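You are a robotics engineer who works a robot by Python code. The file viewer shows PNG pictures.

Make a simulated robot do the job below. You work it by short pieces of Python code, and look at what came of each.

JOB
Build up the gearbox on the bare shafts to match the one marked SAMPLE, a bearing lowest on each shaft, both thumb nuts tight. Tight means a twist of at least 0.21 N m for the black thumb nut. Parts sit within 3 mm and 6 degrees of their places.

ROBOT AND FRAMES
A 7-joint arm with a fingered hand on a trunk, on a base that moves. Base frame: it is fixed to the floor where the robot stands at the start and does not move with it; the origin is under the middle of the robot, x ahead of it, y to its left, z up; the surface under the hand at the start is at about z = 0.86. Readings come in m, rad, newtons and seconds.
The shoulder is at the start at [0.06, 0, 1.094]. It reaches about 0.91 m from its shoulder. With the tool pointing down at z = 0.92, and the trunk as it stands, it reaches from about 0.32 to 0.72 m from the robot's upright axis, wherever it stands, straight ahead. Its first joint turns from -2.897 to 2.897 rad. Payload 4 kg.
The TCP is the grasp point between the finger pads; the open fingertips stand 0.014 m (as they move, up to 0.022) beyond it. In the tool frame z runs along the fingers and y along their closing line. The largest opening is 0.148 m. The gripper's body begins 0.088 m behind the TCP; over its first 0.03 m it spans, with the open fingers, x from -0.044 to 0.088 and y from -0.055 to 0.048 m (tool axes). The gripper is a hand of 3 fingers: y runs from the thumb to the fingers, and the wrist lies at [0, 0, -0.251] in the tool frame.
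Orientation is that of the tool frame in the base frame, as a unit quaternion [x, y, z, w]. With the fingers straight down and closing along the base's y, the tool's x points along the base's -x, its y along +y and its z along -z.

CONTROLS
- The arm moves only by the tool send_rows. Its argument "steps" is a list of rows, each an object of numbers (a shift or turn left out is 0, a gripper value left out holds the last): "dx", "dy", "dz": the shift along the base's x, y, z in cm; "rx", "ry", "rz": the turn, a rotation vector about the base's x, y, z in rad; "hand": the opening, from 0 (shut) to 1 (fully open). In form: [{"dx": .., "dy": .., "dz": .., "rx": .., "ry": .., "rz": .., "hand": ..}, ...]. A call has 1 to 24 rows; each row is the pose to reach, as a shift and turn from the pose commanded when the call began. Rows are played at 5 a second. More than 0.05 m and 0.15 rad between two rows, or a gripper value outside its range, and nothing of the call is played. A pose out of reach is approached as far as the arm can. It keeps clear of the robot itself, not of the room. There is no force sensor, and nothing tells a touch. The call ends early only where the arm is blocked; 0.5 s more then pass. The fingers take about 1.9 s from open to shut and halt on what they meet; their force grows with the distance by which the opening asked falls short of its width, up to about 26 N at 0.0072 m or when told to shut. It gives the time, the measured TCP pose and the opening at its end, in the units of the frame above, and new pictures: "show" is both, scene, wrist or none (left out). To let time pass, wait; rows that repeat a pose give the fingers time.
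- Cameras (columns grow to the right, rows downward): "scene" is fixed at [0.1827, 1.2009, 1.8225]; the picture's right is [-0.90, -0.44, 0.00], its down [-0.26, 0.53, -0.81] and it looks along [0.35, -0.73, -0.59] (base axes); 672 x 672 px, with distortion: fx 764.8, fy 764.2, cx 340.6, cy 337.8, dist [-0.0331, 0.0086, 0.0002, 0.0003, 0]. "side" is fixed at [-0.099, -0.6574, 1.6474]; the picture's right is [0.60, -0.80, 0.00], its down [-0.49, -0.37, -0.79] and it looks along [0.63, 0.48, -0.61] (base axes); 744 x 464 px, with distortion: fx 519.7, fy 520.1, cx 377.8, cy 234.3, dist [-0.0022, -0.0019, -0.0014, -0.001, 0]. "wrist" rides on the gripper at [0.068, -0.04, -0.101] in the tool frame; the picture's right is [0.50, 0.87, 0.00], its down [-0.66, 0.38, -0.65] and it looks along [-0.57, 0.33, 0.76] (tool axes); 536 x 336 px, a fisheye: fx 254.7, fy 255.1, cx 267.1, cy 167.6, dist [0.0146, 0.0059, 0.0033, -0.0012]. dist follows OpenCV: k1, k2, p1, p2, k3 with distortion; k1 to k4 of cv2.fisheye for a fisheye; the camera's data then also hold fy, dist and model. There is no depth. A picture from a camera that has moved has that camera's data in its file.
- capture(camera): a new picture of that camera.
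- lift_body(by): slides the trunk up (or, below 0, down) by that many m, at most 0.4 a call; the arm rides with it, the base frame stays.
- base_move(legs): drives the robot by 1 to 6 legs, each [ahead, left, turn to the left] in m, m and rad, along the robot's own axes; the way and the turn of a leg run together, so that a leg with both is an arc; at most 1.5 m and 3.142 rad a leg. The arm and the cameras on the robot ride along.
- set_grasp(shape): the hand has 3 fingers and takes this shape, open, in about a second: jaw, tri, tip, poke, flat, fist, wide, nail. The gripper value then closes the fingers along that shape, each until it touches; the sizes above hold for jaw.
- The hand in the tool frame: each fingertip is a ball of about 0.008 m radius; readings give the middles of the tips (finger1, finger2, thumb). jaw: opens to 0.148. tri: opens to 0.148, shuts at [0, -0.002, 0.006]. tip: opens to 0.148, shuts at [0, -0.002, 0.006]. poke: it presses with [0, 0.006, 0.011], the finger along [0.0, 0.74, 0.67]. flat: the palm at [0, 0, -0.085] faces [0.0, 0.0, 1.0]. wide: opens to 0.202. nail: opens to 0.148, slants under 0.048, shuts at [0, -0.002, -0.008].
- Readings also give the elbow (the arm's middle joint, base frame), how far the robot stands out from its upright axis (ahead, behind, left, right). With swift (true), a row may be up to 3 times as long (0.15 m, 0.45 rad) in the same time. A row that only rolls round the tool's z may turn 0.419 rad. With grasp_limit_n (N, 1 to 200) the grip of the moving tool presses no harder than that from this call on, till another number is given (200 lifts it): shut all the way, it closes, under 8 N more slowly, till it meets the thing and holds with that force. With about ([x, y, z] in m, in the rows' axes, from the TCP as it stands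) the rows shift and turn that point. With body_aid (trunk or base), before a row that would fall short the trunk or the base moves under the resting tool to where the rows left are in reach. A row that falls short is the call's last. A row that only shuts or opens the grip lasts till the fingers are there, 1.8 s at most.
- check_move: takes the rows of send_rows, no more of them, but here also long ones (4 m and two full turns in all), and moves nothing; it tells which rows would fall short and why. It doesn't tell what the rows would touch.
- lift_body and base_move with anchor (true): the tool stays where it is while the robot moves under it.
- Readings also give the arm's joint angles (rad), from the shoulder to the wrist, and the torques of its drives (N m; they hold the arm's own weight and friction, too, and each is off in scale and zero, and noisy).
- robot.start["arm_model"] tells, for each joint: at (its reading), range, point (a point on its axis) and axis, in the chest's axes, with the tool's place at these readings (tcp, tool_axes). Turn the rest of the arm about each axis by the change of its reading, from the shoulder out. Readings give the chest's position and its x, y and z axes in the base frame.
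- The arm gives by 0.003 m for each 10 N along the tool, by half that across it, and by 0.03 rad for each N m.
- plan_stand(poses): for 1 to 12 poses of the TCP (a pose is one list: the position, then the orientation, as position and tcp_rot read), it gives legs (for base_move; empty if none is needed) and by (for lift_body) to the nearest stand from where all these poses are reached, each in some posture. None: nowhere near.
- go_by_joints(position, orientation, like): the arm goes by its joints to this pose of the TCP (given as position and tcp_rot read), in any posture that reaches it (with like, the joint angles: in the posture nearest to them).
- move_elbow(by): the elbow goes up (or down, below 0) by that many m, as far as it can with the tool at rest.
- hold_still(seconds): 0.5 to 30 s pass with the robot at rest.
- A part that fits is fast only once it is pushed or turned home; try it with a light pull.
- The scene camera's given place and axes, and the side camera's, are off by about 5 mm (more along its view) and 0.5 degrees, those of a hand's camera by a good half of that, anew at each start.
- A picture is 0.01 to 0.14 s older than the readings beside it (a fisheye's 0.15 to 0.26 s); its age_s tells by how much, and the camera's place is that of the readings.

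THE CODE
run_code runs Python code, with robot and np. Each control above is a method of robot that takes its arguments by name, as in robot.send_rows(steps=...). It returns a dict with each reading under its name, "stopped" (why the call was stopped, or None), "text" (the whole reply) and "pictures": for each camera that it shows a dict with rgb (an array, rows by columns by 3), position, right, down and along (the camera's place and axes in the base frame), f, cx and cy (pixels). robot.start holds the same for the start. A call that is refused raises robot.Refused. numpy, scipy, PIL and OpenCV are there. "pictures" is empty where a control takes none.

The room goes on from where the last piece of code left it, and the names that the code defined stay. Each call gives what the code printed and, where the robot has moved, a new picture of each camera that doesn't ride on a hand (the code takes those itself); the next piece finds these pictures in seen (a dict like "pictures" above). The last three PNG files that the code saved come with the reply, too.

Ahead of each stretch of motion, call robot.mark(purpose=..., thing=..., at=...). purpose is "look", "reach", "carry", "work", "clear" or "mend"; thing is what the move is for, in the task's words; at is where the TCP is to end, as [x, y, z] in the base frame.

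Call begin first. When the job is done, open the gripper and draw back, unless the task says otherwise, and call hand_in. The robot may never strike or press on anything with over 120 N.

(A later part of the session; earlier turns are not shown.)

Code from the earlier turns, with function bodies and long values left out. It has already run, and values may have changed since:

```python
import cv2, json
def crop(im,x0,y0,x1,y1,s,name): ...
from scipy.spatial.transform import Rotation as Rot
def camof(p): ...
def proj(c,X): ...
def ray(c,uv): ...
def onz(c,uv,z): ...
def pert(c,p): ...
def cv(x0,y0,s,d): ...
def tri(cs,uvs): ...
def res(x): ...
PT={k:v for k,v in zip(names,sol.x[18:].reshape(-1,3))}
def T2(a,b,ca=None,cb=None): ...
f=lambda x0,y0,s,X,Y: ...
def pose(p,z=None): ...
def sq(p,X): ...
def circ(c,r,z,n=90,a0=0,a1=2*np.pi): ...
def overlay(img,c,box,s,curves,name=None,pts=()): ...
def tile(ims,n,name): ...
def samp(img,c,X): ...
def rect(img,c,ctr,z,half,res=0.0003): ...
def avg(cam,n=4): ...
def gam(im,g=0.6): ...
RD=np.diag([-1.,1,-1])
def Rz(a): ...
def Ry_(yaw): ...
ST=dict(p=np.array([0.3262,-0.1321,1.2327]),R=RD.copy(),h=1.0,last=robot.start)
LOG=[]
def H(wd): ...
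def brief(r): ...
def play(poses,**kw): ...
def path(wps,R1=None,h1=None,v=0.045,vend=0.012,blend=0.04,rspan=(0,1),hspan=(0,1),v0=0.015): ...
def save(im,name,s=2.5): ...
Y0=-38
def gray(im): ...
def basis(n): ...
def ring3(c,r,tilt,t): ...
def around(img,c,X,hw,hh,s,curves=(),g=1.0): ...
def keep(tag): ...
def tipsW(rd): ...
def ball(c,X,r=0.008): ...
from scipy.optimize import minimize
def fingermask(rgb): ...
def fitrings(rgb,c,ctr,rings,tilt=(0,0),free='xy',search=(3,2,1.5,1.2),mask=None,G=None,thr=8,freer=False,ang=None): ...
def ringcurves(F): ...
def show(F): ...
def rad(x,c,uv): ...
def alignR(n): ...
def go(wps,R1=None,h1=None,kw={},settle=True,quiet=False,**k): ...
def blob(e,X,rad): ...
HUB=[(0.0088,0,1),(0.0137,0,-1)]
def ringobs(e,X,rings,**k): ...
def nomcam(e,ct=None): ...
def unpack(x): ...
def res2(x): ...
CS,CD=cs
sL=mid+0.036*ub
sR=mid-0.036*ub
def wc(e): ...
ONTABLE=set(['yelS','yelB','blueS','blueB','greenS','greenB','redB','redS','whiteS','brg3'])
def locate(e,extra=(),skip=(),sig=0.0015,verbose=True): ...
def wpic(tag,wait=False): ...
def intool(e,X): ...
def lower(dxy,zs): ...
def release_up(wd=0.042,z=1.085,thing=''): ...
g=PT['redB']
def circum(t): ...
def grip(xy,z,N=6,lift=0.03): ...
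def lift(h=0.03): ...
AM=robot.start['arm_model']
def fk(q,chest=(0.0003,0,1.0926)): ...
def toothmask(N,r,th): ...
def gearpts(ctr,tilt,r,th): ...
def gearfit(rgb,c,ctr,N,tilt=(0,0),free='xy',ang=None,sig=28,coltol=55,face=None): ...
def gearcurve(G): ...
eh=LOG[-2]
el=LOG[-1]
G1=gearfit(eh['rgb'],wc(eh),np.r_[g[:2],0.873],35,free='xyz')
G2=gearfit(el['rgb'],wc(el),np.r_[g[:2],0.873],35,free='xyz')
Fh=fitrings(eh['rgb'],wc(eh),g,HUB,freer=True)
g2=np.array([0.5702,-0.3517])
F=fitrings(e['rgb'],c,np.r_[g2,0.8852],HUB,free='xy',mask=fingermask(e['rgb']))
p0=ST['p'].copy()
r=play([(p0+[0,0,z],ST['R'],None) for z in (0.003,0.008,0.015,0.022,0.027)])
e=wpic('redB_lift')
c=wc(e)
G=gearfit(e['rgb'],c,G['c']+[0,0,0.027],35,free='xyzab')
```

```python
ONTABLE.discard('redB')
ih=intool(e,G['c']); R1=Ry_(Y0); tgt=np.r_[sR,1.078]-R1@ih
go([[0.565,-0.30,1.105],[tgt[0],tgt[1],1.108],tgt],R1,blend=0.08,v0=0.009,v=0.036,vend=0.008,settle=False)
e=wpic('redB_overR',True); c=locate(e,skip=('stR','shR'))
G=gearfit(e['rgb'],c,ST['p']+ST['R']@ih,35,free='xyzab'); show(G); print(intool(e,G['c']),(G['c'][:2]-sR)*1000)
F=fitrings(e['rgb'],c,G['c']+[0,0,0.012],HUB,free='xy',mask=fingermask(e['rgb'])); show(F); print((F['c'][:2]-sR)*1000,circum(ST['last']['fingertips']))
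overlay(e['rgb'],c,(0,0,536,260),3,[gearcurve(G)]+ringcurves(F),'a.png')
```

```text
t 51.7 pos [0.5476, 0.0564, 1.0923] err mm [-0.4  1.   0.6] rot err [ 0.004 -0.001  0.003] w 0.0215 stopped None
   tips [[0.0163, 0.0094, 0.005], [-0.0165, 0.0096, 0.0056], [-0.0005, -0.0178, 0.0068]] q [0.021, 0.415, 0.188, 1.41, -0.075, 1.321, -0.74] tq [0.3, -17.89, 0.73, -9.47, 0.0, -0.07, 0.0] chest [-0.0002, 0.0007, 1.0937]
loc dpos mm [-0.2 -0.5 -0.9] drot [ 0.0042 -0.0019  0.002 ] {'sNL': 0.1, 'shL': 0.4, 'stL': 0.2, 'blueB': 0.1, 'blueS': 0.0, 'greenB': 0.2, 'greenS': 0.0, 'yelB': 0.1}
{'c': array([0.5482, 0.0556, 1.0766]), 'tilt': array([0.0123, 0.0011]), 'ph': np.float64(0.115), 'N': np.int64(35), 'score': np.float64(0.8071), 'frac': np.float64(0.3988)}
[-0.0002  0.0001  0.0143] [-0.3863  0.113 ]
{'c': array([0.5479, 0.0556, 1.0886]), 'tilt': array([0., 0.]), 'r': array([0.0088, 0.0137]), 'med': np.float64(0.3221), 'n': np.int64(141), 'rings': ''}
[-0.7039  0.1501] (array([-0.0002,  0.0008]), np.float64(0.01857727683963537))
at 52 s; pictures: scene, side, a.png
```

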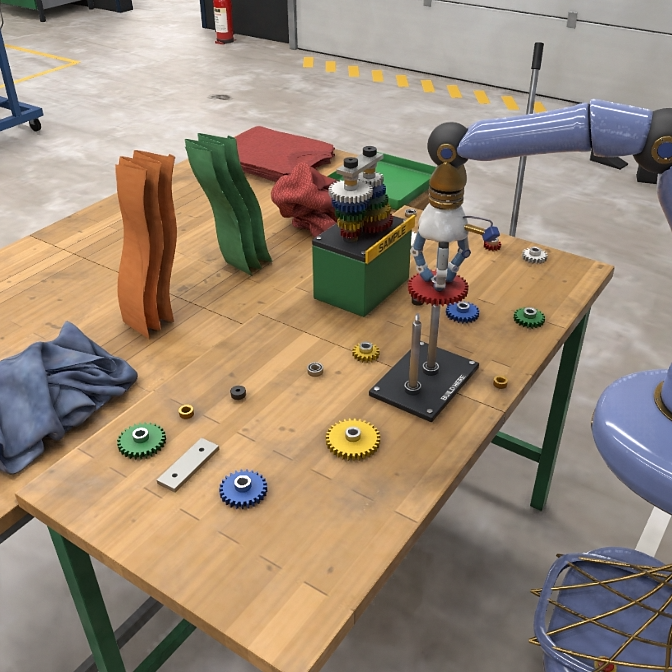

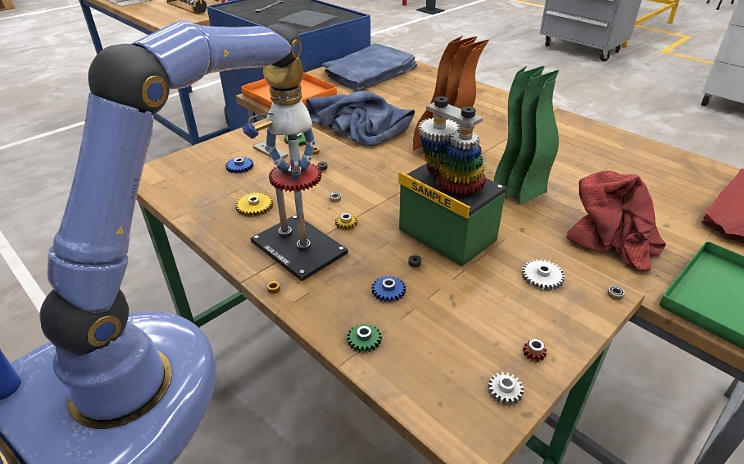

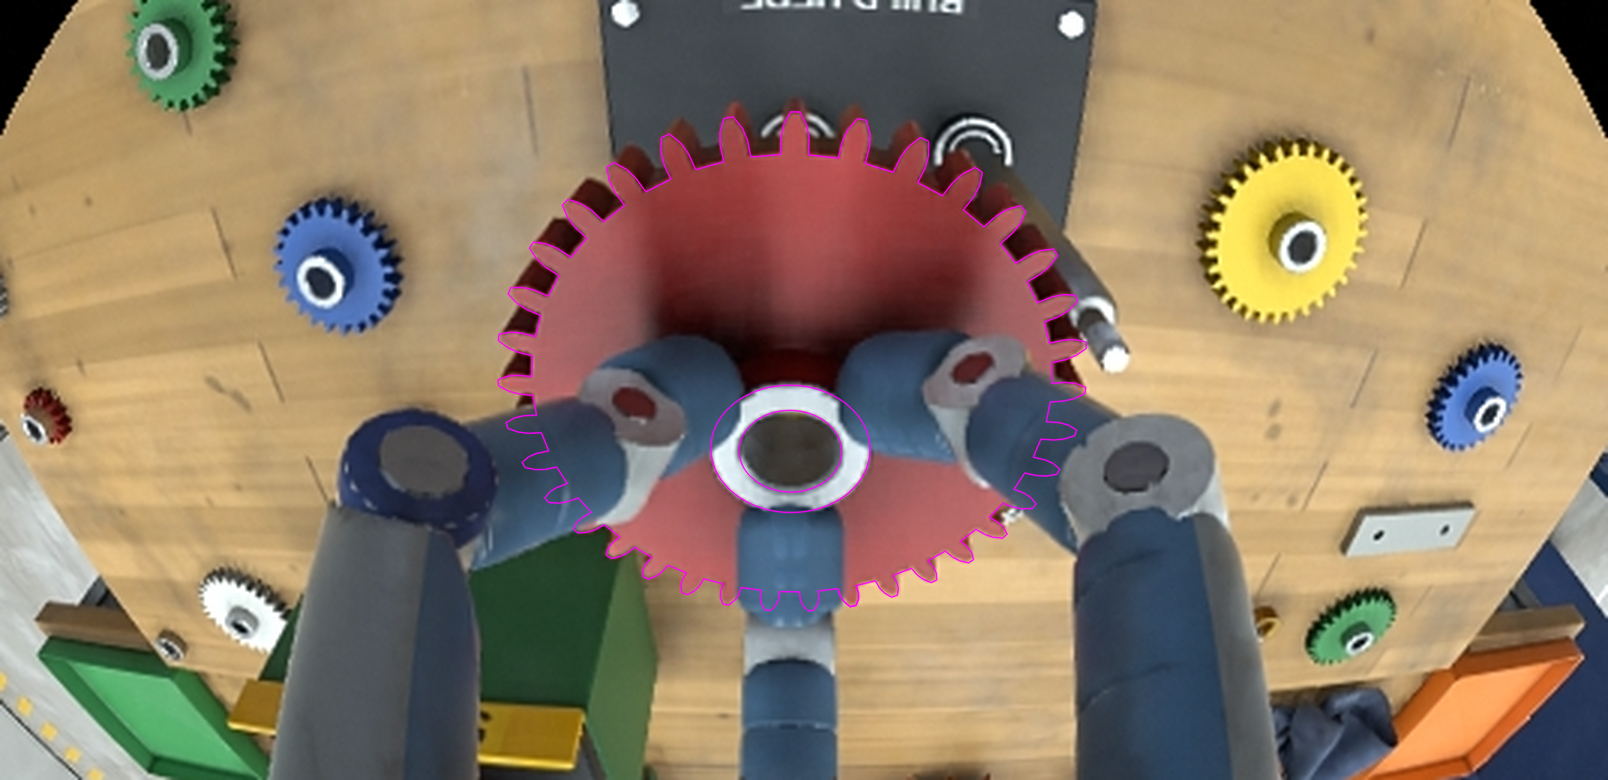

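```python
ZS_GEAR=[1.085,1.075,1.066,1.060,1.054,1.046,1.035,1.020,1.004,0.989,0.978,0.973]
lower(sR-(G['c'][:2]+F['c'][:2])/2,ZS_GEAR)
e=wpic('redB_low'); c=wc(e)
G=gearfit(e['rgb'],c,ST['p']+ST['R']@ih,35,free='xyzab'); show(G); print(intool(e,G['c']))
overlay(e['rgb'],c,(0,0,536,336),2.5,[gearcurve(G)],'a.png')
```

```text
t 55.1 pos [0.5487, 0.0559, 0.9733] err mm [0.1 0.6 0.3] rot err [ 0.004 -0.001  0.003] w 0.0217 stopped None
   tips [[0.0163, 0.0093, 0.0067], [-0.0171, 0.0091, 0.0054], [0.0001, -0.0165, 0.0064]] q [0.017, 0.524, 0.176, 1.621, -0.099, 1.004, -0.723] tq [0.62, -17.51, 0.81, -7.55, -0.08, 0.39, -0.02] chest [-0.0001, 0.0007, 1.0937]
{'c': array([0.5489, 0.0561, 0.958 ]), 'tilt': array([-0.0068,  0.0105]), 'ph': np.float64(0.1544), 'N': np.int64(35), 'score': np.float64(0.7898), 'frac': np.float64(0.4429)}
[0.0003 0.0009 0.015 ]
at 55 s; pictures: scene, side, a.png
```

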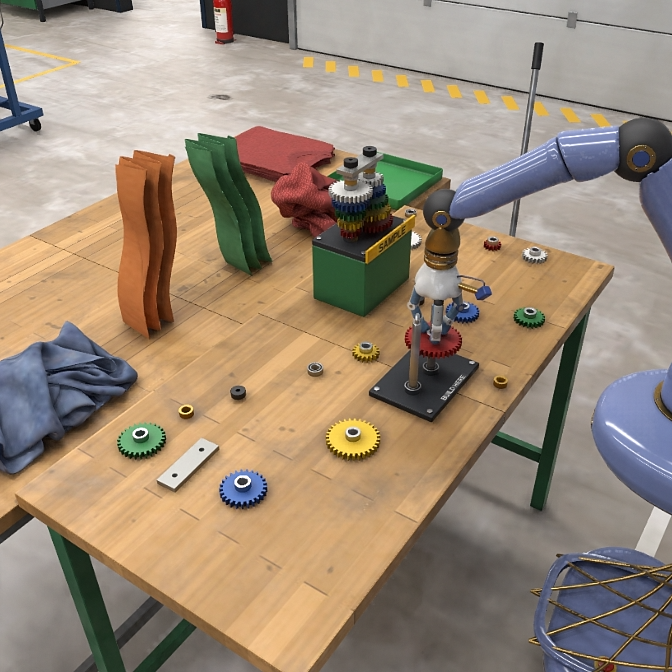

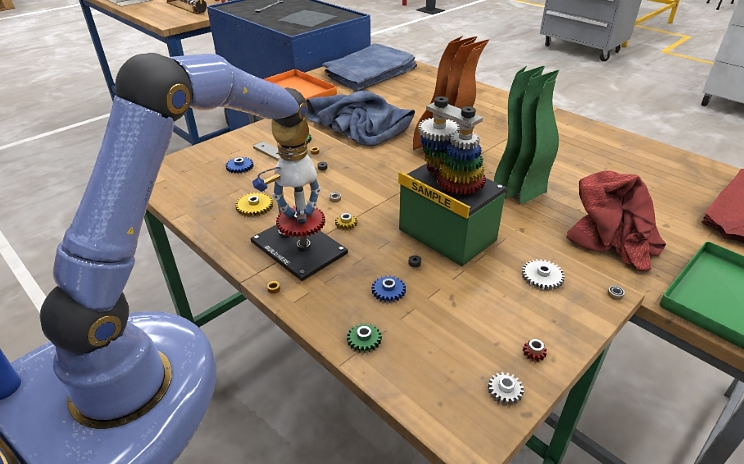

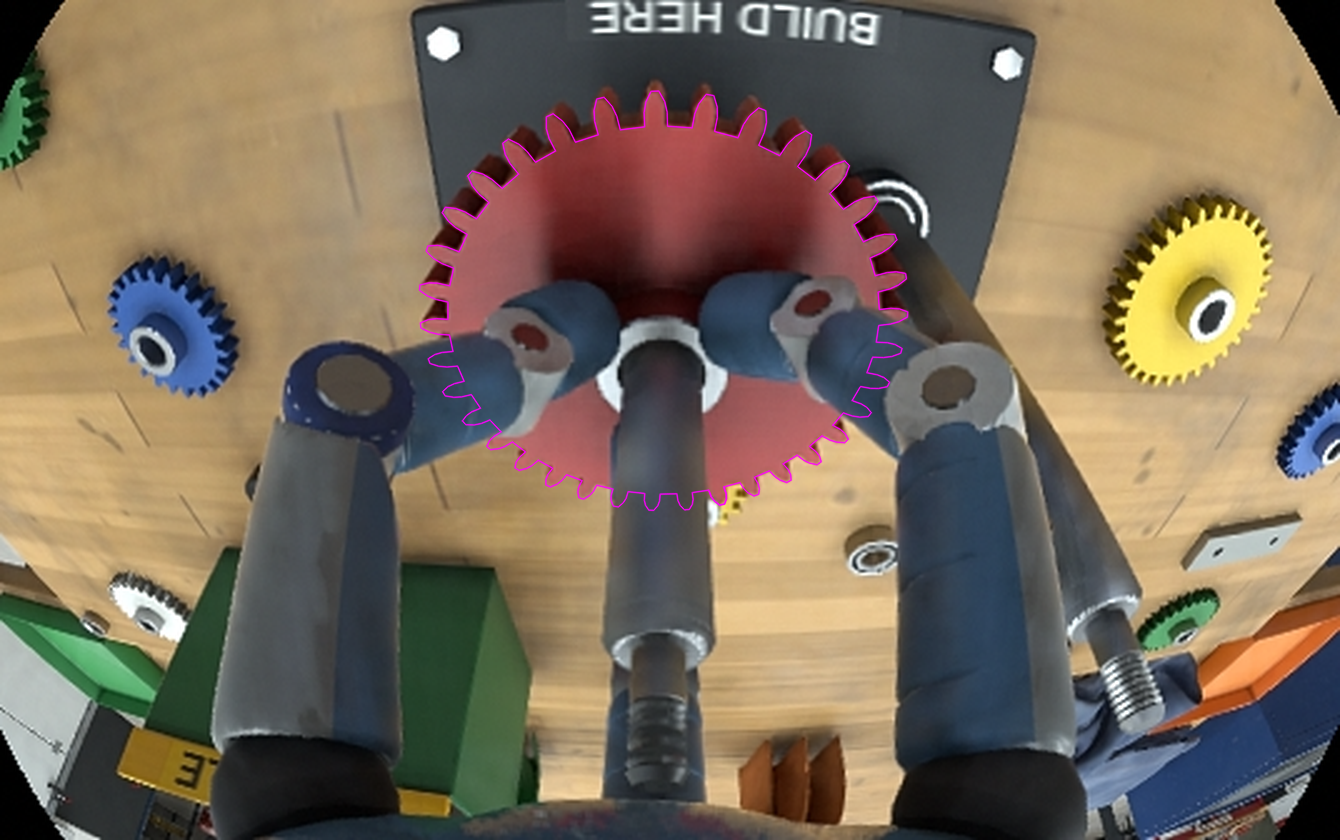

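```python
release_up(thing='big red gear',z=1.09)
p0=ST['p'].copy()
go([[p0[0],p0[1],1.09]],v=0.035,vend=0.02,settle=False,quiet=True)
e=wpic('after_redB'); c=locate(e,sig=0.003)
G=gearfit(e['rgb'],c,np.r_[sR,0.8975],35,free='xyz'); show(G)
overlay(e['rgb'],c,(150,0,400,170),5,[gearcurve(G)],'a.png')
BASE=dict(R=np.eye(3),t=np.array([0.0003,0,1.0926]))
def rebase(r):
    Rn=np.array(r['chest axes']).T; yaw=np.arctan2(Rn[1,0]-Rn[0,1],Rn[0,0]+Rn[1,1]); Rn=Rz(yaw); tn=np.array(r['chest position'])
    D=Rn@BASE['R'].T; ST['p']=D@(ST['p']-BASE['t'])+tn; ST['R']=D@ST['R']; BASE.update(R=Rn,t=tn); ST['last']=r
g=PT['redS']
robot.mark(purpose='reach',thing='small red gear',at=[float(g[0]),float(g[1]),0.886])
r=robot.base_move(legs=[[0.07,-0.08,0.0]]); print(r['text']); rebase(r); brief(r)
```

```text
loc dpos mm [ 0.2 -1.1 -0.4] drot [ 0.0041 -0.0021  0.002 ] {'sFR': 0.0, 'sFL': 2.3, 'sNL': 0.1, 'shL': 0.1, 'shR': 0.4, 'stL': 1.4, 'stR': 0.2, 'blueB': 0.0, 'blueS': 0.1, 'brg3': 0.1, 'greenB': 0.2, 'greenS': 0.0, 'yelB': 0.1, 'yelS': 0.1}
{'c': array([0.5491, 0.0548, 0.8976]), 'tilt': array([0., 0.]), 'ph': np.float64(0.0223), 'N': np.int64(35), 'score': np.float64(0.9385), 'frac': np.float64(0.9012)}
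t: 60.1
position: [0.6183, -0.0234, 1.0909]
tcp_rot: [0.324, 0.946, 0.002, 0.0]
gripper_width: 0.042
shape: jaw
fingertips: [[0.0255, 0.0145, 0.0067], [-0.0243, 0.0144, 0.0061], [0.0, -0.0292, 0.0065]]
joint angles: [0.023, 0.419, 0.19, 1.41, -0.075, 1.318, -0.74]
joint torques: [-0.31, -14.08, 0.34, -7.05, -0.1, -0.09, 0.09]
elbow: [0.2998, -0.0762, 1.3891]
trunk travel left (down, up): [-0.529, 0.061]
robot x, y, heading: [0.0733, -0.0776, -0.001]
stands out: [0.617, 0.343, 0.322, 0.319]
chest position: [0.0697, -0.0785, 1.0946]
chest axes: [[1.0, 0.0, 0.0001], [0.0, 1.0, -0.0002], [-0.0001, 0.0002, 1.0]]
t 60.1 pos [0.6183, -0.0234, 1.0909] err mm [ 0.3 -0.2 -1.1] rot err [ 0.004 -0.001  0.003] w 0.042 stopped None
   tips [[0.0255, 0.0145, 0.0067], [-0.0243, 0.0144, 0.0061], [0.0, -0.0292, 0.0065]] q [0.023, 0.419, 0.19, 1.41, -0.075, 1.318, -0.74] tq [-0.31, -14.08, 0.34, -7.05, -0.1, -0.09, 0.09] chest [0.0697, -0.0785, 1.0946]
at 60 s; pictures: scene, side, a.png
```

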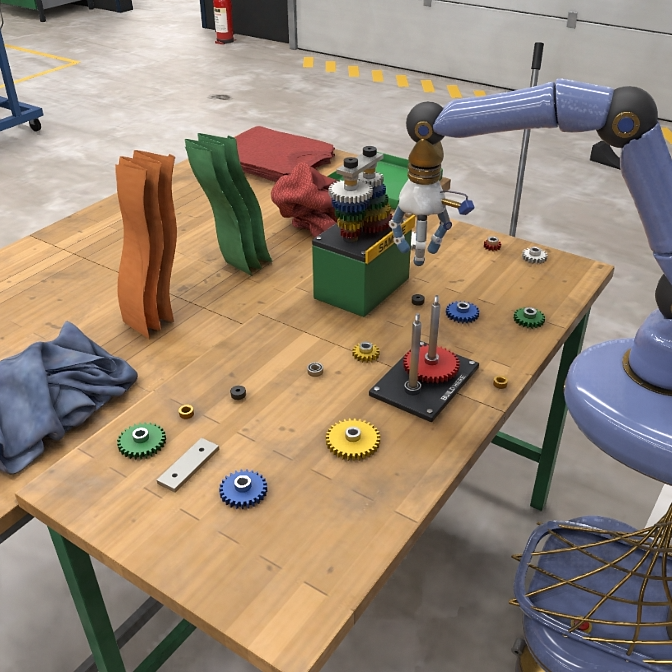

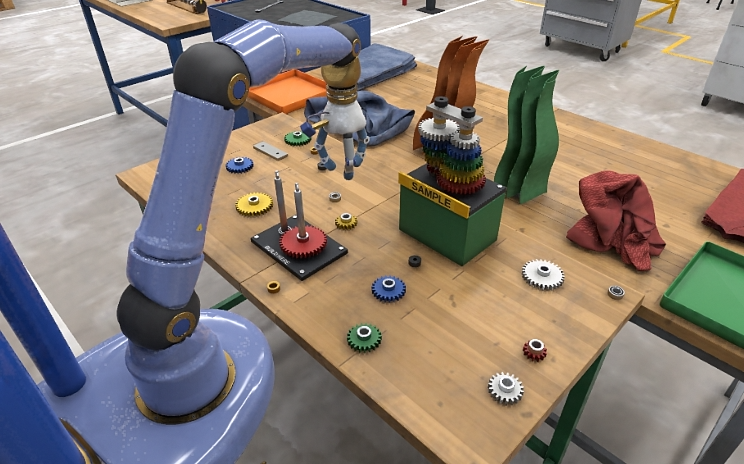

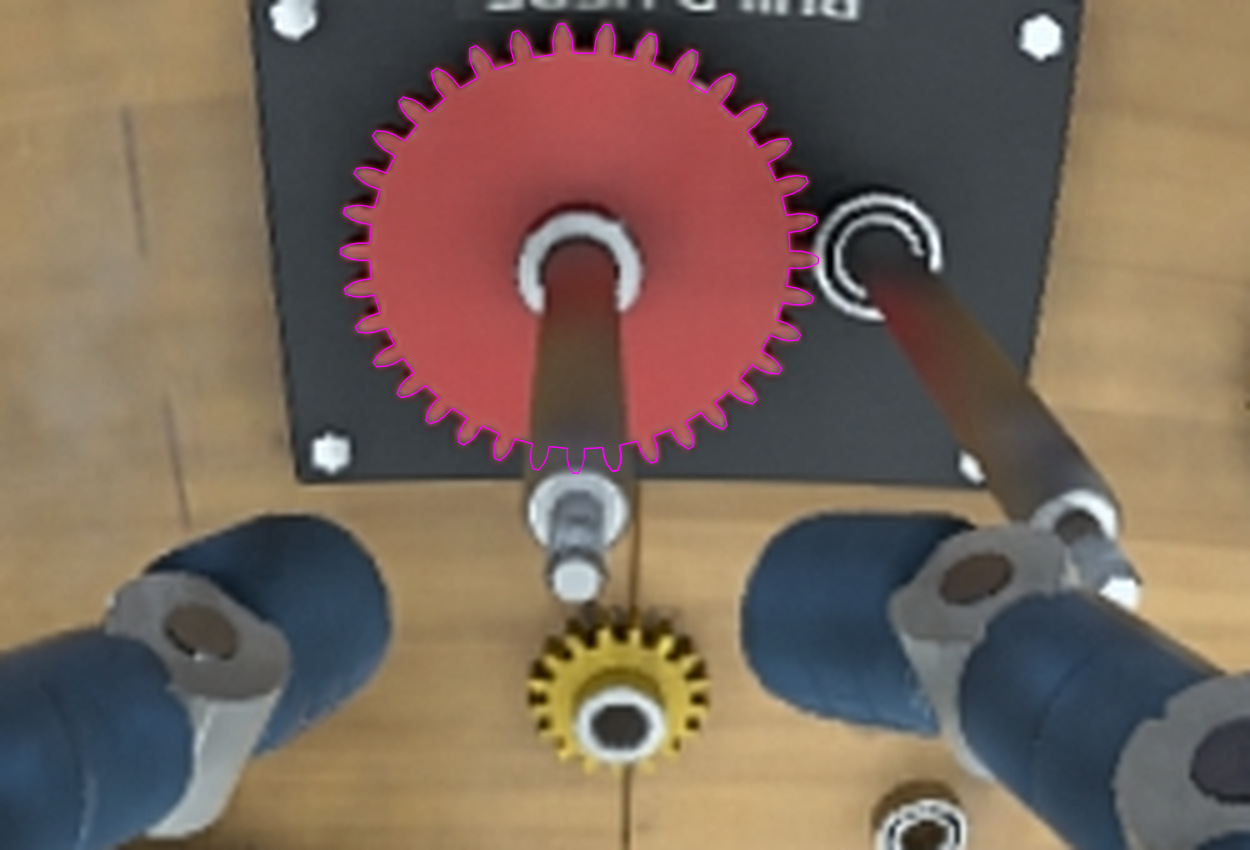

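```python
ST['p'][2]=1.09
def relocate(tag='reloc',wait=True,skip=()):
    e=wpic(tag,wait); c0=wc(e); c=locate(e,sig=0.004,skip=skip); return e,c.get('t')-c0['t']
e,d=relocate(wait=False); print(fk(ST['last']['joint angles'],ST['last']['chest position']),ST['p'])
go([[0.60,-0.2,1.09],[g[0],g[1],1.03],[g[0],g[1],0.925]],Ry_(-60),blend=0.07,settle=False)
e=wpic('redS_hover',True); c=wc(e)
F=fitrings(e['rgb'],c,g,HUB,free='xy',mask=fingermask(e['rgb']),search=(4,3,2,1.2)); show(F)
G=gearfit(e['rgb'],c,F['c']-[0,0,0.012],13,free=''); show(G)
overlay(e['rgb'],c,(0,0,536,336),2.5,[gearcurve(G)]+ringcurves(F),'a.png')
```

```text
loc dpos mm [ 0.3 -2.1 -0.1] drot [ 0.0032 -0.002   0.0014] {'sFR': 0.1, 'sFL': 0.1, 'shL': 0.1, 'stL': 1.5, 'blueS': 0.4, 'brg3': 0.2, 'greenB': 0.2, 'yelB': 0.1, 'yelS': 0.2}
[ 0.618  -0.0226  1.092 ] [ 0.618  -0.0232  1.09  ]
t 63.8 pos [0.5919, -0.5049, 0.9264] err mm [-0.8 -0.7  1.4] rot err [0.001 0.002 0.004] w 0.042 stopped None
   tips [[0.0255, 0.0145, 0.0067], [-0.0243, 0.0144, 0.0061], [0.0, -0.0292, 0.0065]] q [0.73, 1.037, -0.033, 0.822, 0.03, 1.285, -1.283] tq [-0.19, -20.55, -0.18, -6.51, -0.07, -0.05, 0.03] chest [0.0696, -0.0786, 1.0946]
{'c': array([ 0.5923, -0.5045,  0.8851]), 'tilt': array([0., 0.]), 'r': array([0.0088, 0.0137]), 'med': np.float64(0.3891), 'n': np.int64(231), 'rings': ''}
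{'c': array([ 0.5923, -0.5045,  0.8731]), 'tilt': array([0., 0.]), 'ph': np.float64(0.0403), 'N': np.int64(13), 'score': np.float64(0.7945), 'frac': np.float64(0.1378)}
at 64 s; pictures: scene, side, a.png
```

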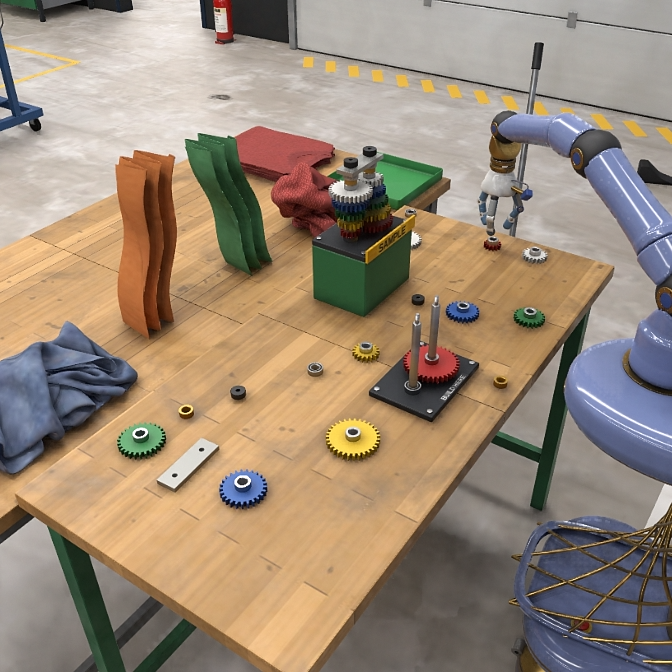

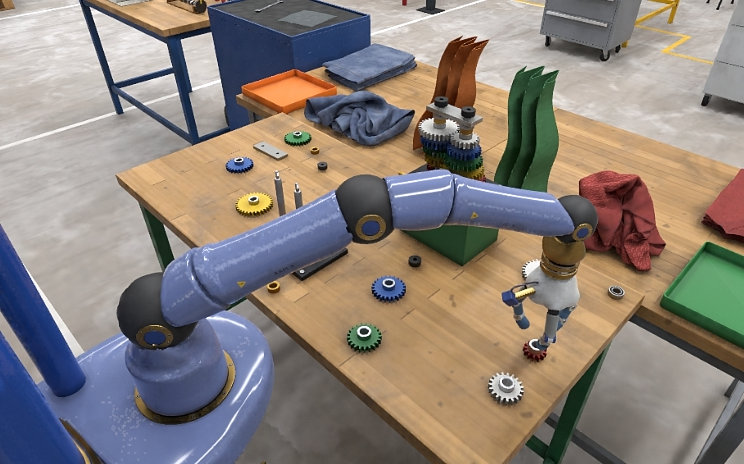

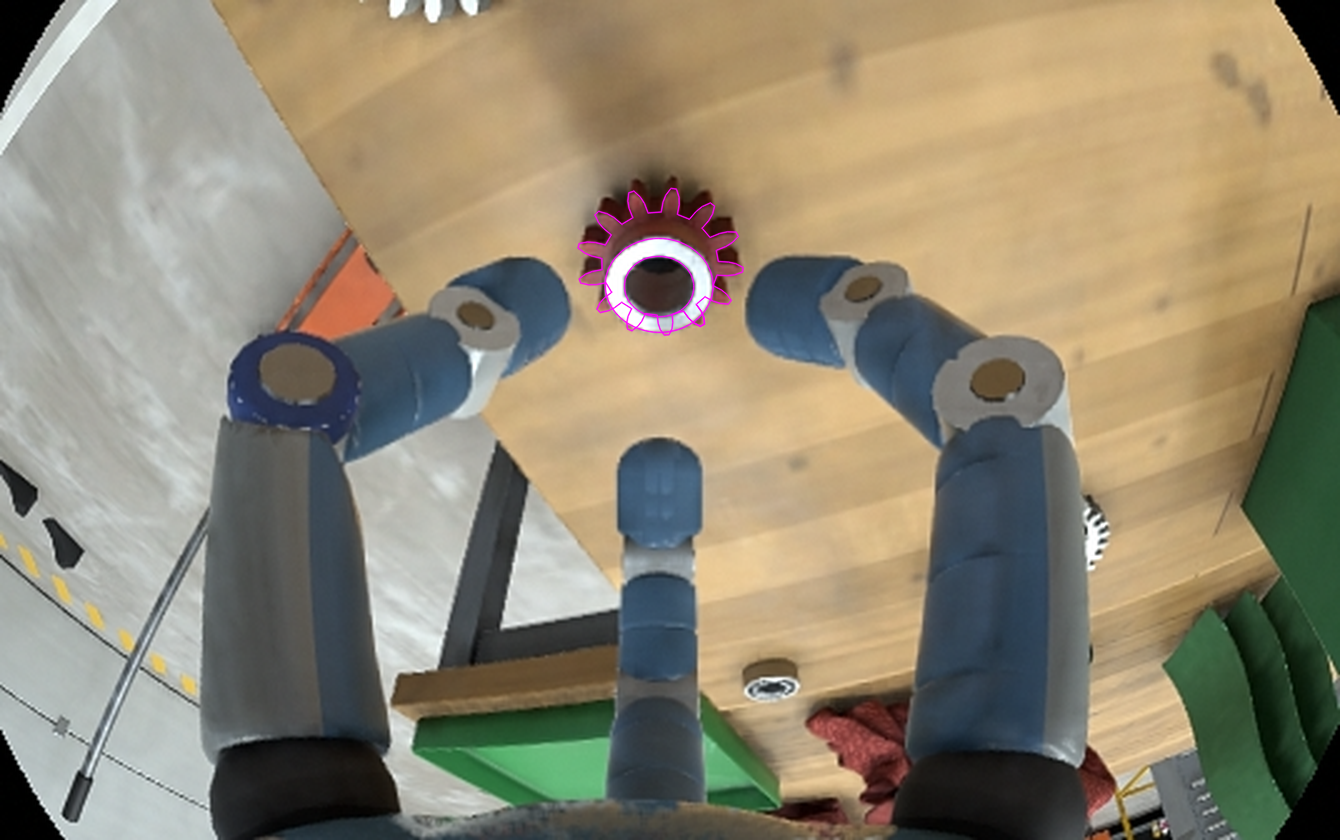

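```python
HUB=[(0.0091,0,1),(0.0136,0,-1)]
F=fitrings(e['rgb'],c,F['c'],HUB,free='xyz',mask=fingermask(e['rgb']),search=(2,1.2)); show(F)
print('jack',onz(c,np.array([(345,228),(283,322),(402,310),(320,335)])/2.5,0.1),'floor seen',onz(c,np.array([(210,5),(10,150),(20,450),(205,515)])/2.5,0.0))
print('pole',tri([c,CS],[np.array((72,815))/2.5,(538,44)]))
def pick(xy,z,N,thing,dest,h=0.027):
    p0=ST['p'].copy(); n=max(2,int(np.ceil((p0[2]-z)/0.0125)))
    u=np.sin(np.linspace(0,1,n+1)[1:]*np.pi/2)
    ps=[(np.r_[xy,p0[2]+(z-p0[2])*x],ST['R'],None) for x in u]
    r=play(ps+[(ps[-1][0],ST['R'],0.0),(ps[-1][0],ST['R'],None),(ps[-1][0],ST['R'],None)],grasp_limit_n=N); brief(r); print('fk',fk(r['joint angles'],r['chest position']))
    if r['gripper_width']<0.015: raise RuntimeError('missed')
    robot.mark(purpose='carry',thing=thing,at=[float(v) for v in dest])
    p0=ST['p'].copy()
    r=play([(p0+[0,0,x*h],ST['R'],None) for x in (0.11,0.3,0.56,0.81,1)]); brief(r); print('circum',circum(r['fingertips'])); return r
pick(np.array([0.5923,-0.5045]),0.8858,9,'small red gear onto the left shaft',[*sL,0.973])
e=wpic('redS_lift'); c=wc(e)
F=fitrings(e['rgb'],c,ST['p']+[0,0,-0.001],HUB,free='xyzab',mask=fingermask(e['rgb']),search=(3,2,1.2)); show(F); print(intool(e,F['c']))
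overlay(e['rgb'],c,(190,70,340,220),6,ringcurves(F),'a.png')
```

```text
{'c': array([ 0.5928, -0.5048,  0.8842]), 'tilt': array([0., 0.]), 'r': array([0.0091, 0.0136]), 'med': np.float64(0.1928), 'n': np.int64(233), 'rings': ''}
jack [[ 0.5843 -1.1296  0.1   ]
 [ 0.6422 -1.3899  0.1   ]
 [ 0.7646 -1.1534  0.1   ]
 [ 0.7095 -1.3415  0.1   ]] floor seen [[ 0.1004 -1.1258  0.    ]
 [-0.1306 -1.8013  0.    ]
 [ 0.2995 -2.9599  0.    ]
 [ 0.9278 -2.3673  0.    ]]
pole [ 0.8482 -1.9234  0.9949]
t 66.9 pos [0.5915, -0.5046, 0.8876] err mm [-0.8 -0.1  1.8] rot err [0.001 0.002 0.007] w 0.0224 stopped None
   tips [[0.0157, 0.01, 0.0057], [-0.0168, 0.0096, 0.0064], [-0.0004, -0.0179, 0.0061]] q [0.731, 1.08, -0.03, 0.859, 0.03, 1.204, -1.285] tq [-0.08, -20.8, -0.38, -6.79, -0.07, -0.04, 0.05] chest [0.0697, -0.0786, 1.0945]
fk [ 0.5928 -0.5039  0.8882]
t 68.4 pos [0.5925, -0.5046, 0.9144] err mm [ 0.2 -0.1  1.6] rot err [0.001 0.002 0.007] w 0.0227 stopped None
   tips [[0.0157, 0.01, 0.0057], [-0.0172, 0.01, 0.006], [-0.0004, -0.0179, 0.0061]] q [0.731, 1.045, -0.03, 0.841, 0.028, 1.255, -1.283] tq [-0.35, -20.75, -0.37, -7.17, -0.06, 0.01, 0.08] chest [0.0697, -0.0786, 1.0945]
circum (array([-0.0008,  0.0009]), np.float64(0.018800569990227736))
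{'c': array([ 0.5927, -0.5047,  0.9117]), 'tilt': array([-0.0196,  0.0076]), 'r': array([0.0091, 0.0136]), 'med': np.float64(0.1822), 'n': np.int64(174), 'rings': ''}
[-0.0004  0.0002  0.0011]
at 68 s; pictures: scene, side, a.png
```

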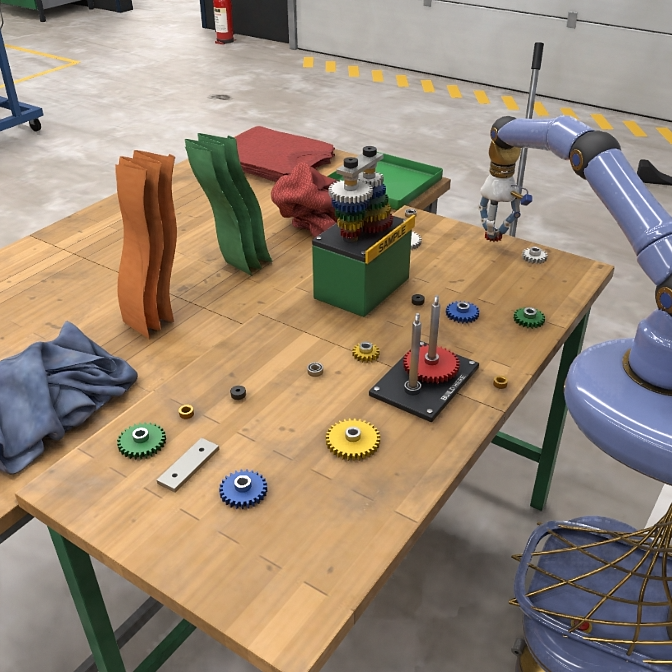

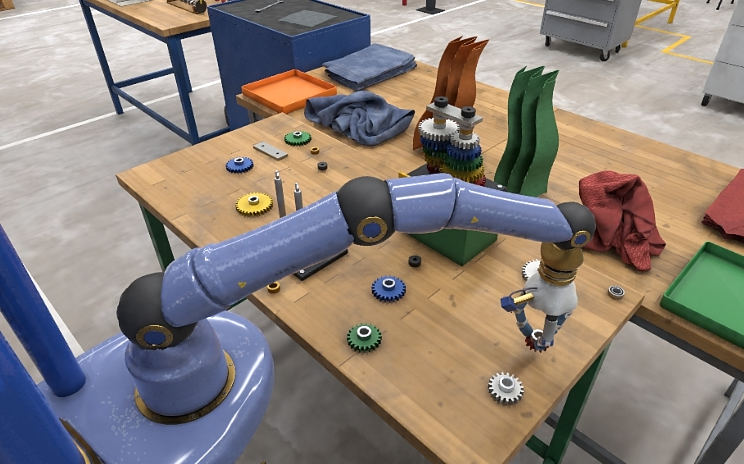

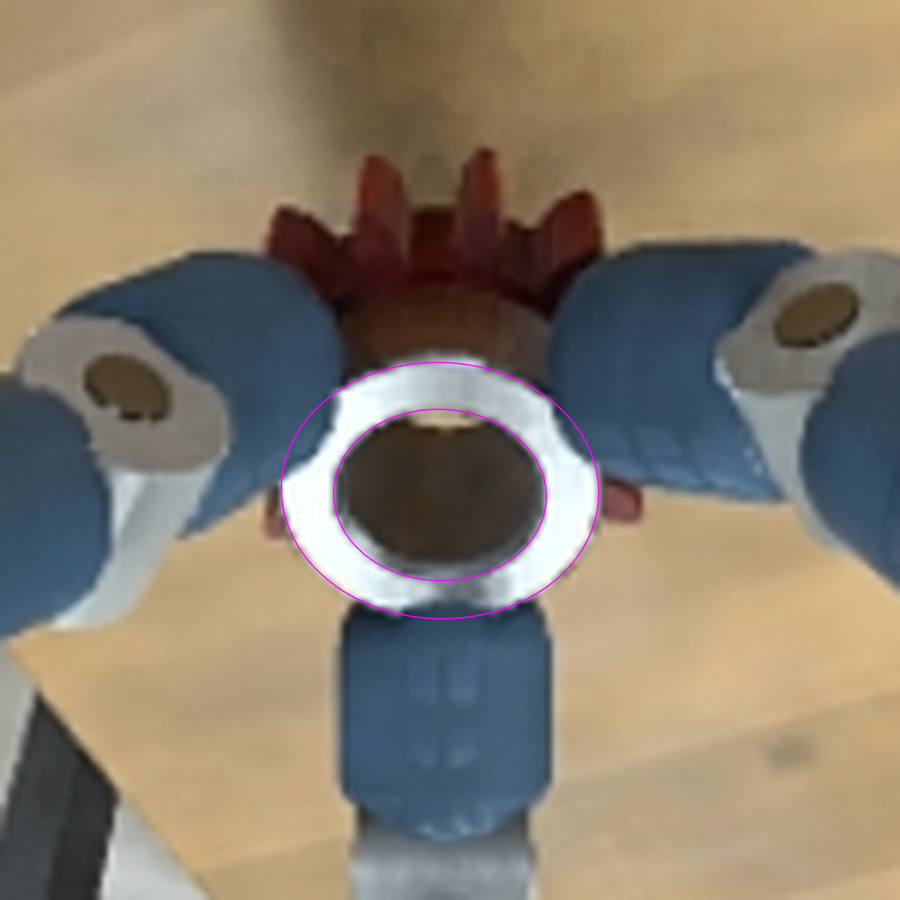

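```python
def colorlike(rgb,col):
    im=rgb.astype(float)+2; R_,G_,B_=im[...,0],im[...,1],im[...,2]; s=R_+G_+B_
    if col=='red': v=(R_/s-0.44)/0.06*((G_<1.25*B_+8)); v=np.where(G_<1.3*B_+10,(R_/s-0.42)/0.06,0)
    elif col=='yel': v=(0.17-B_/s)/0.04+0.5
    elif col=='green': v=(G_/s-0.38)/0.04
    elif col=='blue': v=(B_/s-0.44)/0.05
    else: v=(0.10-(im.max(2)-im.min(2))/im.max(2))/0.05+.5; v=v*np.clip((s/3-70)/40,0,1)
    return np.clip(v,0,1)
def silmask(c,G,box,S=4,th=0.012):
    n=basis(np.array([*G['tilt'],1.]))[2]; top=gearcurve(G); x0,y0,x1,y1=box
    m=np.zeros(((y1-y0)*S,(x1-x0)*S),np.uint8)
    for d in np.linspace(0,th,14):
        uv=(proj(c,top-n*d)+.5-[x0,y0])*S-.5; cv2.fillPoly(m,[np.round(uv*16).astype(np.int32)],255,cv2.LINE_8,4)
    return cv2.resize(m,(x1-x0,y1-y0),interpolation=cv2.INTER_AREA)/255.
def silphase(rgb,c,ctr,N,col,tilt=(0,0),ang=None,excl=None):
    G=dict(c=np.array(ctr),tilt=np.array(tilt),N=N,ph=0); uv=proj(c,np.r_[gearcurve(G),gearcurve(G)-[0,0,0.012]])
    x0,y0=np.clip(np.floor(uv.min(0))-3,0,None).astype(int); x1,y1=np.minimum(np.ceil(uv.max(0))+3,rgb.shape[1::-1]).astype(int); box=(x0,y0,x1,y1)
    phs=np.linspace(0,2*np.pi/N,24,endpoint=False); Ms=np.array([silmask(c,{**G,'ph':p},box) for p in phs])
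    L=colorlike(rgb,col)[y0:y1,x0:x1]; w=(Ms.std(0)>0.08)&~fingermask(rgb)[y0:y1,x0:x1] if col!='blue' else (Ms.std(0)>0.08)
    if excl is not None: w&=~excl[y0:y1,x0:x1]
    sc=np.array([((m-Ms.mean(0))*(L-Ms.mean(0)))[w].sum() for m in Ms]); z=(sc*np.exp(1j*phs*N)).sum()
    G['ph']=(np.angle(z)/N)%(2*np.pi/N); G['score']=sc.max()/((Ms-Ms.mean(0))**2)[:,w].sum(1).mean(); G['n']=int(w.sum()); return G
def meshturn(A,B,cB):
    """turn (rad) to add to gear B so it meshes with A when at cB"""
    al=np.arctan2(cB[1]-A['c'][1],cB[0]-A['c'][0])
    fA=(al-A['ph'])*A['N']/(2*np.pi); fB=(al+np.pi-B['ph'])*B['N']/(2*np.pi)
    return (((fA+fB-0.5)+0.5)%1-0.5)*2*np.pi/B['N']
def yawof(R): M=R@RD.T; return np.degrees(np.arctan2(M[1,0],M[0,0]))
def yawfor(A,B,cB,centre):
    y=yawof(ST['R'])+np.degrees(meshturn(A,B,cB)); p=360/B['N']; return y+np.round((centre-y)/p)*p
ea=[x for x in LOG if x['tag']=='after_redB'][0]; SEAT=gearfit(ea['rgb'],wc(ea),np.r_[sR,0.8975],35,free='xyz')
B1=silphase(e['rgb'],c,F['c']-[0,0,0.012],13,'red',F['tilt']*0); show(B1)
B2=gearfit(e['rgb'],c,F['c']-[0,0,0.012],13,free='',ang=(110,190)); show(B2)
overlay(e['rgb'],c,(190,70,340,220),6,[gearcurve(B1),(gearcurve(B1)-[0,0,0.012],(0,255,255))],'a.png')
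print(yawfor(SEAT,B1,sL,-50))
```

```text
{'c': array([ 0.5927, -0.5047,  0.8997]), 'tilt': array([-0.,  0.]), 'N': np.int64(13), 'ph': np.float64(0.0222), 'score': np.float64(0.4204), 'n': np.int64(1404)}
{'c': array([ 0.5927, -0.5047,  0.8997]), 'tilt': array([0., 0.]), 'ph': np.float64(0.2747), 'N': np.int64(13), 'score': np.float64(0.569), 'frac': np.float64(0.0577)}
-37.41591841670096
at 68 s; pictures: a.png
```

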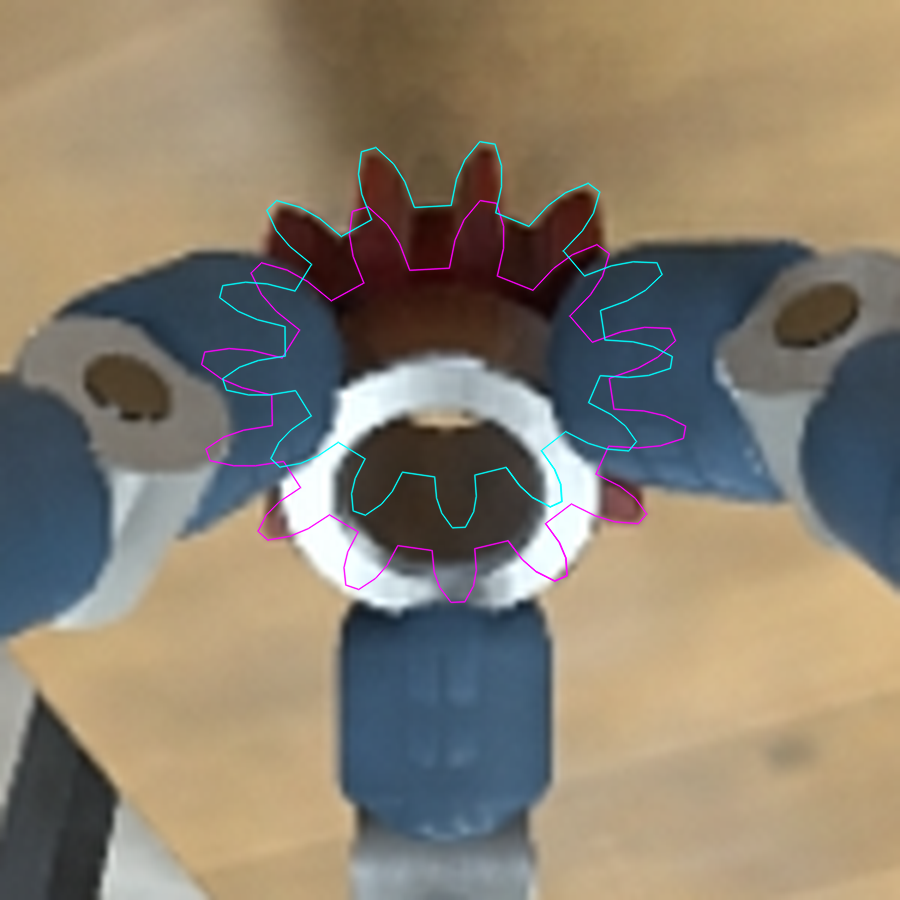

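```python
ONTABLE.discard('redS')
ih=intool(e,F['c']); R1=Ry_(-37.4); tgt=np.r_[sL,1.089]-R1@ih
go([[0.585,-0.43,1.10],[tgt[0],tgt[1],1.108],tgt],R1,blend=0.09,v0=0.012,v=0.045,vend=0.01,settle=False)
e=wpic('redS_overL',True); c=locate(e,skip=('stL',))
F=fitrings(e['rgb'],c,ST['p']+ST['R']@ih,HUB,free='xyzab',mask=fingermask(e['rgb']),search=(2,1.2)); show(F); print(intool(e,F['c']),(F['c'][:2]-sL)*1000,circum(ST['last']['fingertips']))
B1=silphase(e['rgb'],c,F['c']-[0,0,0.012],13,'red'); show(B1)
A=gearfit(e['rgb'],c,SEAT['c'],35,free='xy'); show(A); print('turn',meshturn(A,B1,sL))
overlay(e['rgb'],c,(130,0,390,200),5,[gearcurve(A),(gearcurve(B1)-[0,0,0.012],(0,255,255))]+ringcurves(F),'a.png')
```

```text
t 72.9 pos [0.559, 0.1251, 1.0905] err mm [ 0.7 -1.7  0.4] rot err [0.001 0.002 0.005] w 0.0226 stopped None
   tips [[0.0157, 0.01, 0.0057], [-0.0172, 0.01, 0.006], [0.0002, -0.0177, 0.0044]] q [-0.202, 0.382, 0.328, 1.48, -0.124, 1.3, -0.38] tq [-0.1, -13.08, 0.8, -6.8, -0.01, -0.04, 0.09] chest [0.0697, -0.0784, 1.0946]
loc dpos mm [ 0.9 -1.9 -0.7] drot [0.0017 0.0001 0.0037] {'sFR': 8.4, 'sNR': 0.0, 'sFL': 0.3, 'shL': 0.1, 'shR': 0.2, 'stR': 0.3, 'blueB': 0.1, 'blueS': 0.1, 'brg3': 0.0, 'greenB': 0.3, 'greenS': 0.1, 'yelB': 0.1}
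{'c': array([0.5611, 0.1253, 1.0867]), 'tilt': array([-0.0746,  0.0253]), 'r': array([0.0091, 0.0136]), 'med': np.float64(0.2482), 'n': np.int64(158), 'rings': ''}
[-0.0016  0.0012  0.0027] [ 2.4233 -1.4617] (array([-0.0008,  0.001 ]), np.float64(0.018742323055755572))
{'c': array([0.5611, 0.1253, 1.0747]), 'tilt': array([0, 0]), 'N': np.int64(13), 'ph': np.float64(0.4421), 'score': np.float64(0.4753), 'n': np.int64(1334)}
{'c': array([0.549 , 0.0542, 0.8976]), 'tilt': array([0., 0.]), 'ph': np.float64(0.0216), 'N': np.int64(35), 'score': np.float64(0.9372), 'frac': np.float64(0.9131)}
turn -0.024417638263152002
at 73 s; pictures: scene, side, a.png
```

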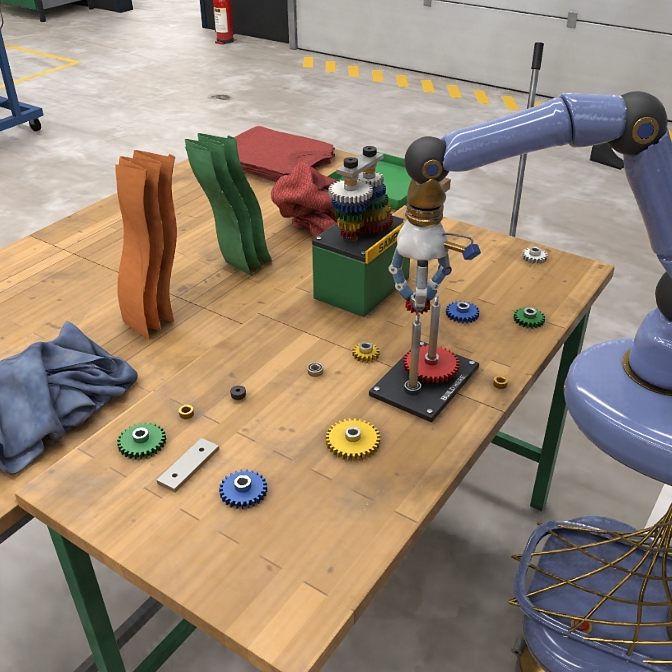

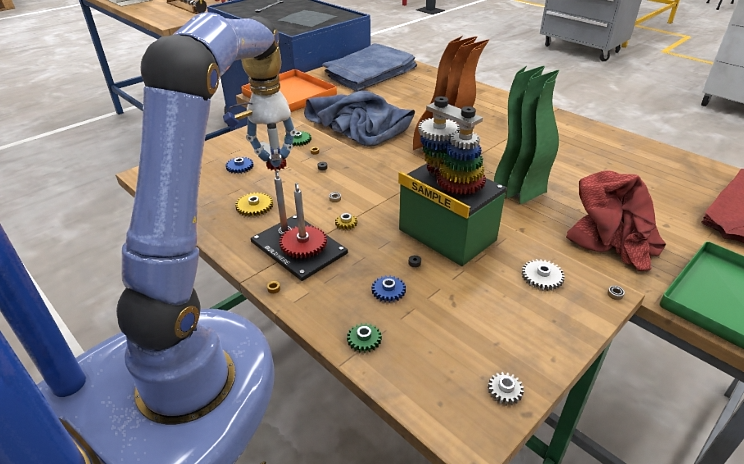

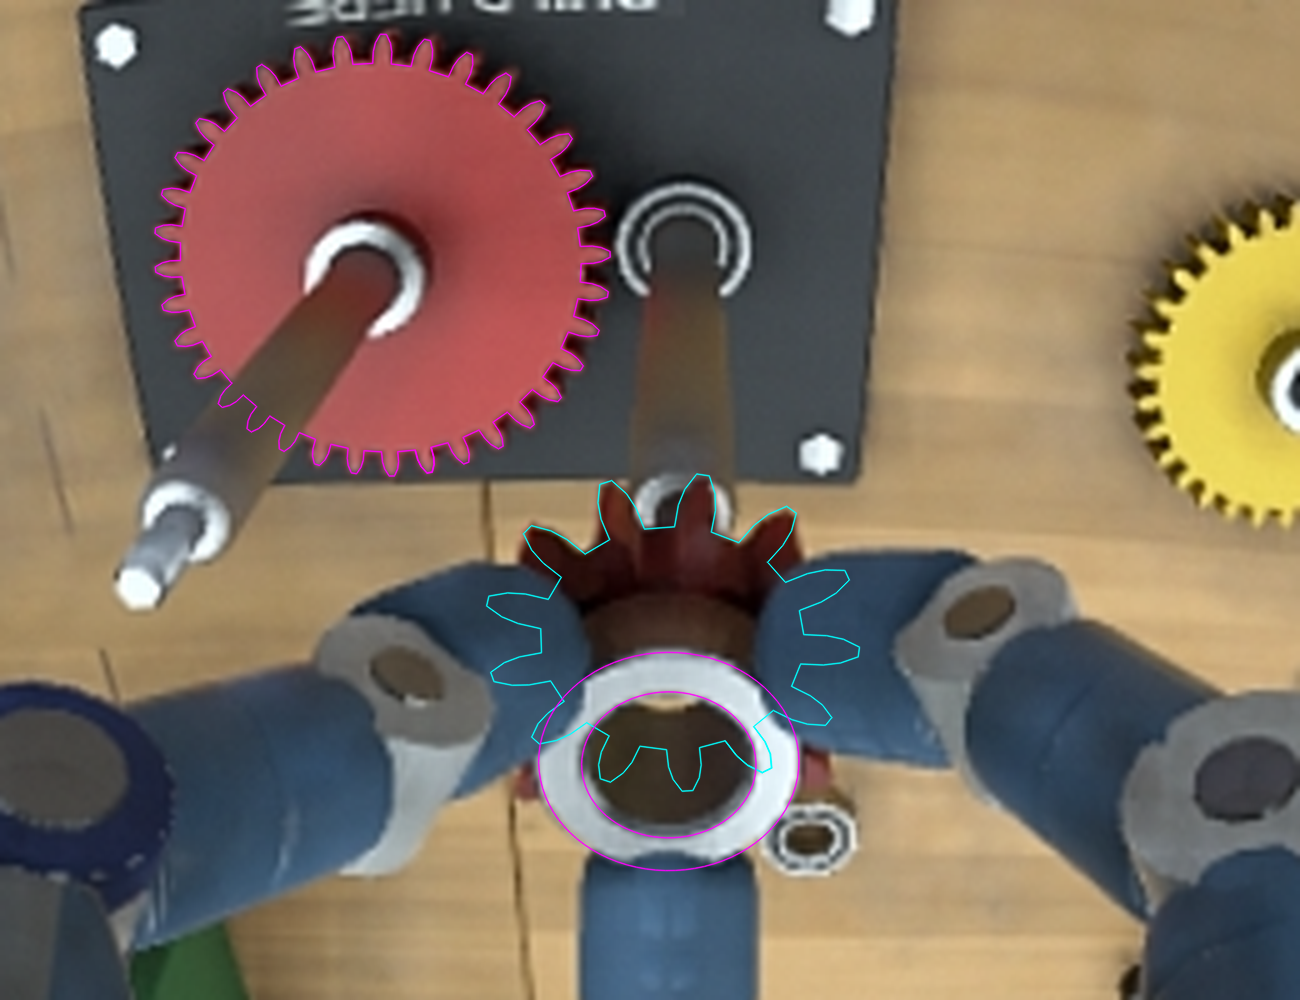

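```python
def lower(dxy,zs,turn=0):
    p=ST['p'].copy(); p[:2]+=dxy; R=Rz(turn)@ST['R']
    r=play([(np.r_[p[:2],z],R,None) for z in zs]); brief(r); return r
lower(np.array([-0.0016,0.0014]),ZS_GEAR[1:],-0.02)
e=wpic('redS_low',True); c=locate(e,skip=('stL','shL','stR','shR'))
F=fitrings(e['rgb'],c,ST['p']+ST['R']@np.array([-0.0009,0.0008,0.0018]),HUB,free='xy',mask=fingermask(e['rgb']),search=(2,1.2)); show(F); print(intool(e,F['c']),(F['c'][:2]-sL)*1000)
A=gearfit(e['rgb'],c,SEAT['c'],35,free='xy'); show(A)
ex=np.zeros((336,536),bool); m=silmask(c,A,(0,0,536,336),S=1)>0; ex|=cv2.dilate(m.astype(np.uint8),np.ones((3,3),np.uint8))>0
B1=silphase(e['rgb'],c,F['c']-[0,0,0.012],13,'red',excl=ex); show(B1); print('turn',meshturn(A,B1,sL))
overlay(e['rgb'],c,(110,0,370,200),5,[gearcurve(A),(gearcurve(B1)-[0,0,0.012],(0,255,255))]+ringcurves(F),'a.png')
```

```text
t 75.9 pos [0.5572, 0.1275, 0.9728] err mm [ 0.5 -0.7 -0.2] rot err [ 0.002 -0.001  0.006] w 0.0229 stopped None
   tips [[0.0157, 0.01, 0.0057], [-0.0172, 0.01, 0.006], [-0.0002, -0.0175, 0.0054]] q [-0.223, 0.49, 0.3, 1.693, -0.168, 0.981, -0.321] tq [-0.55, -13.69, 1.62, -5.24, 0.22, 0.58, 0.05] chest [0.07, -0.0784, 1.0946]
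loc dpos mm [ 0.3 -2.5 -0.3] drot [ 0.002  -0.0003  0.0068] {'sNR': 0.2, 'sNL': 0.1, 'blueB': 0.1, 'blueS': 0.1, 'brg3': 0.1, 'greenB': 0.7, 'yelB': 0.2, 'yelS': 0.3}
{'c': array([0.5581, 0.1275, 0.9712]), 'tilt': array([0., 0.]), 'r': array([0.0091, 0.0136]), 'med': np.float64(0.4289), 'n': np.int64(61), 'rings': ''}
[-0.0001  0.0014  0.0015] [-0.6489  0.7502]
{'c': array([0.5493, 0.0538, 0.8976]), 'tilt': array([0., 0.]), 'ph': np.float64(0.0233), 'N': np.int64(35), 'score': np.float64(0.9494), 'frac': np.float64(0.6321)}
{'c': array([0.5581, 0.1275, 0.9592]), 'tilt': array([0, 0]), 'N': np.int64(13), 'ph': np.float64(0.4372), 'score': np.float64(0.337), 'n': np.int64(1295)}
turn -0.006316172457156516
at 76 s; pictures: scene, side, a.png
```

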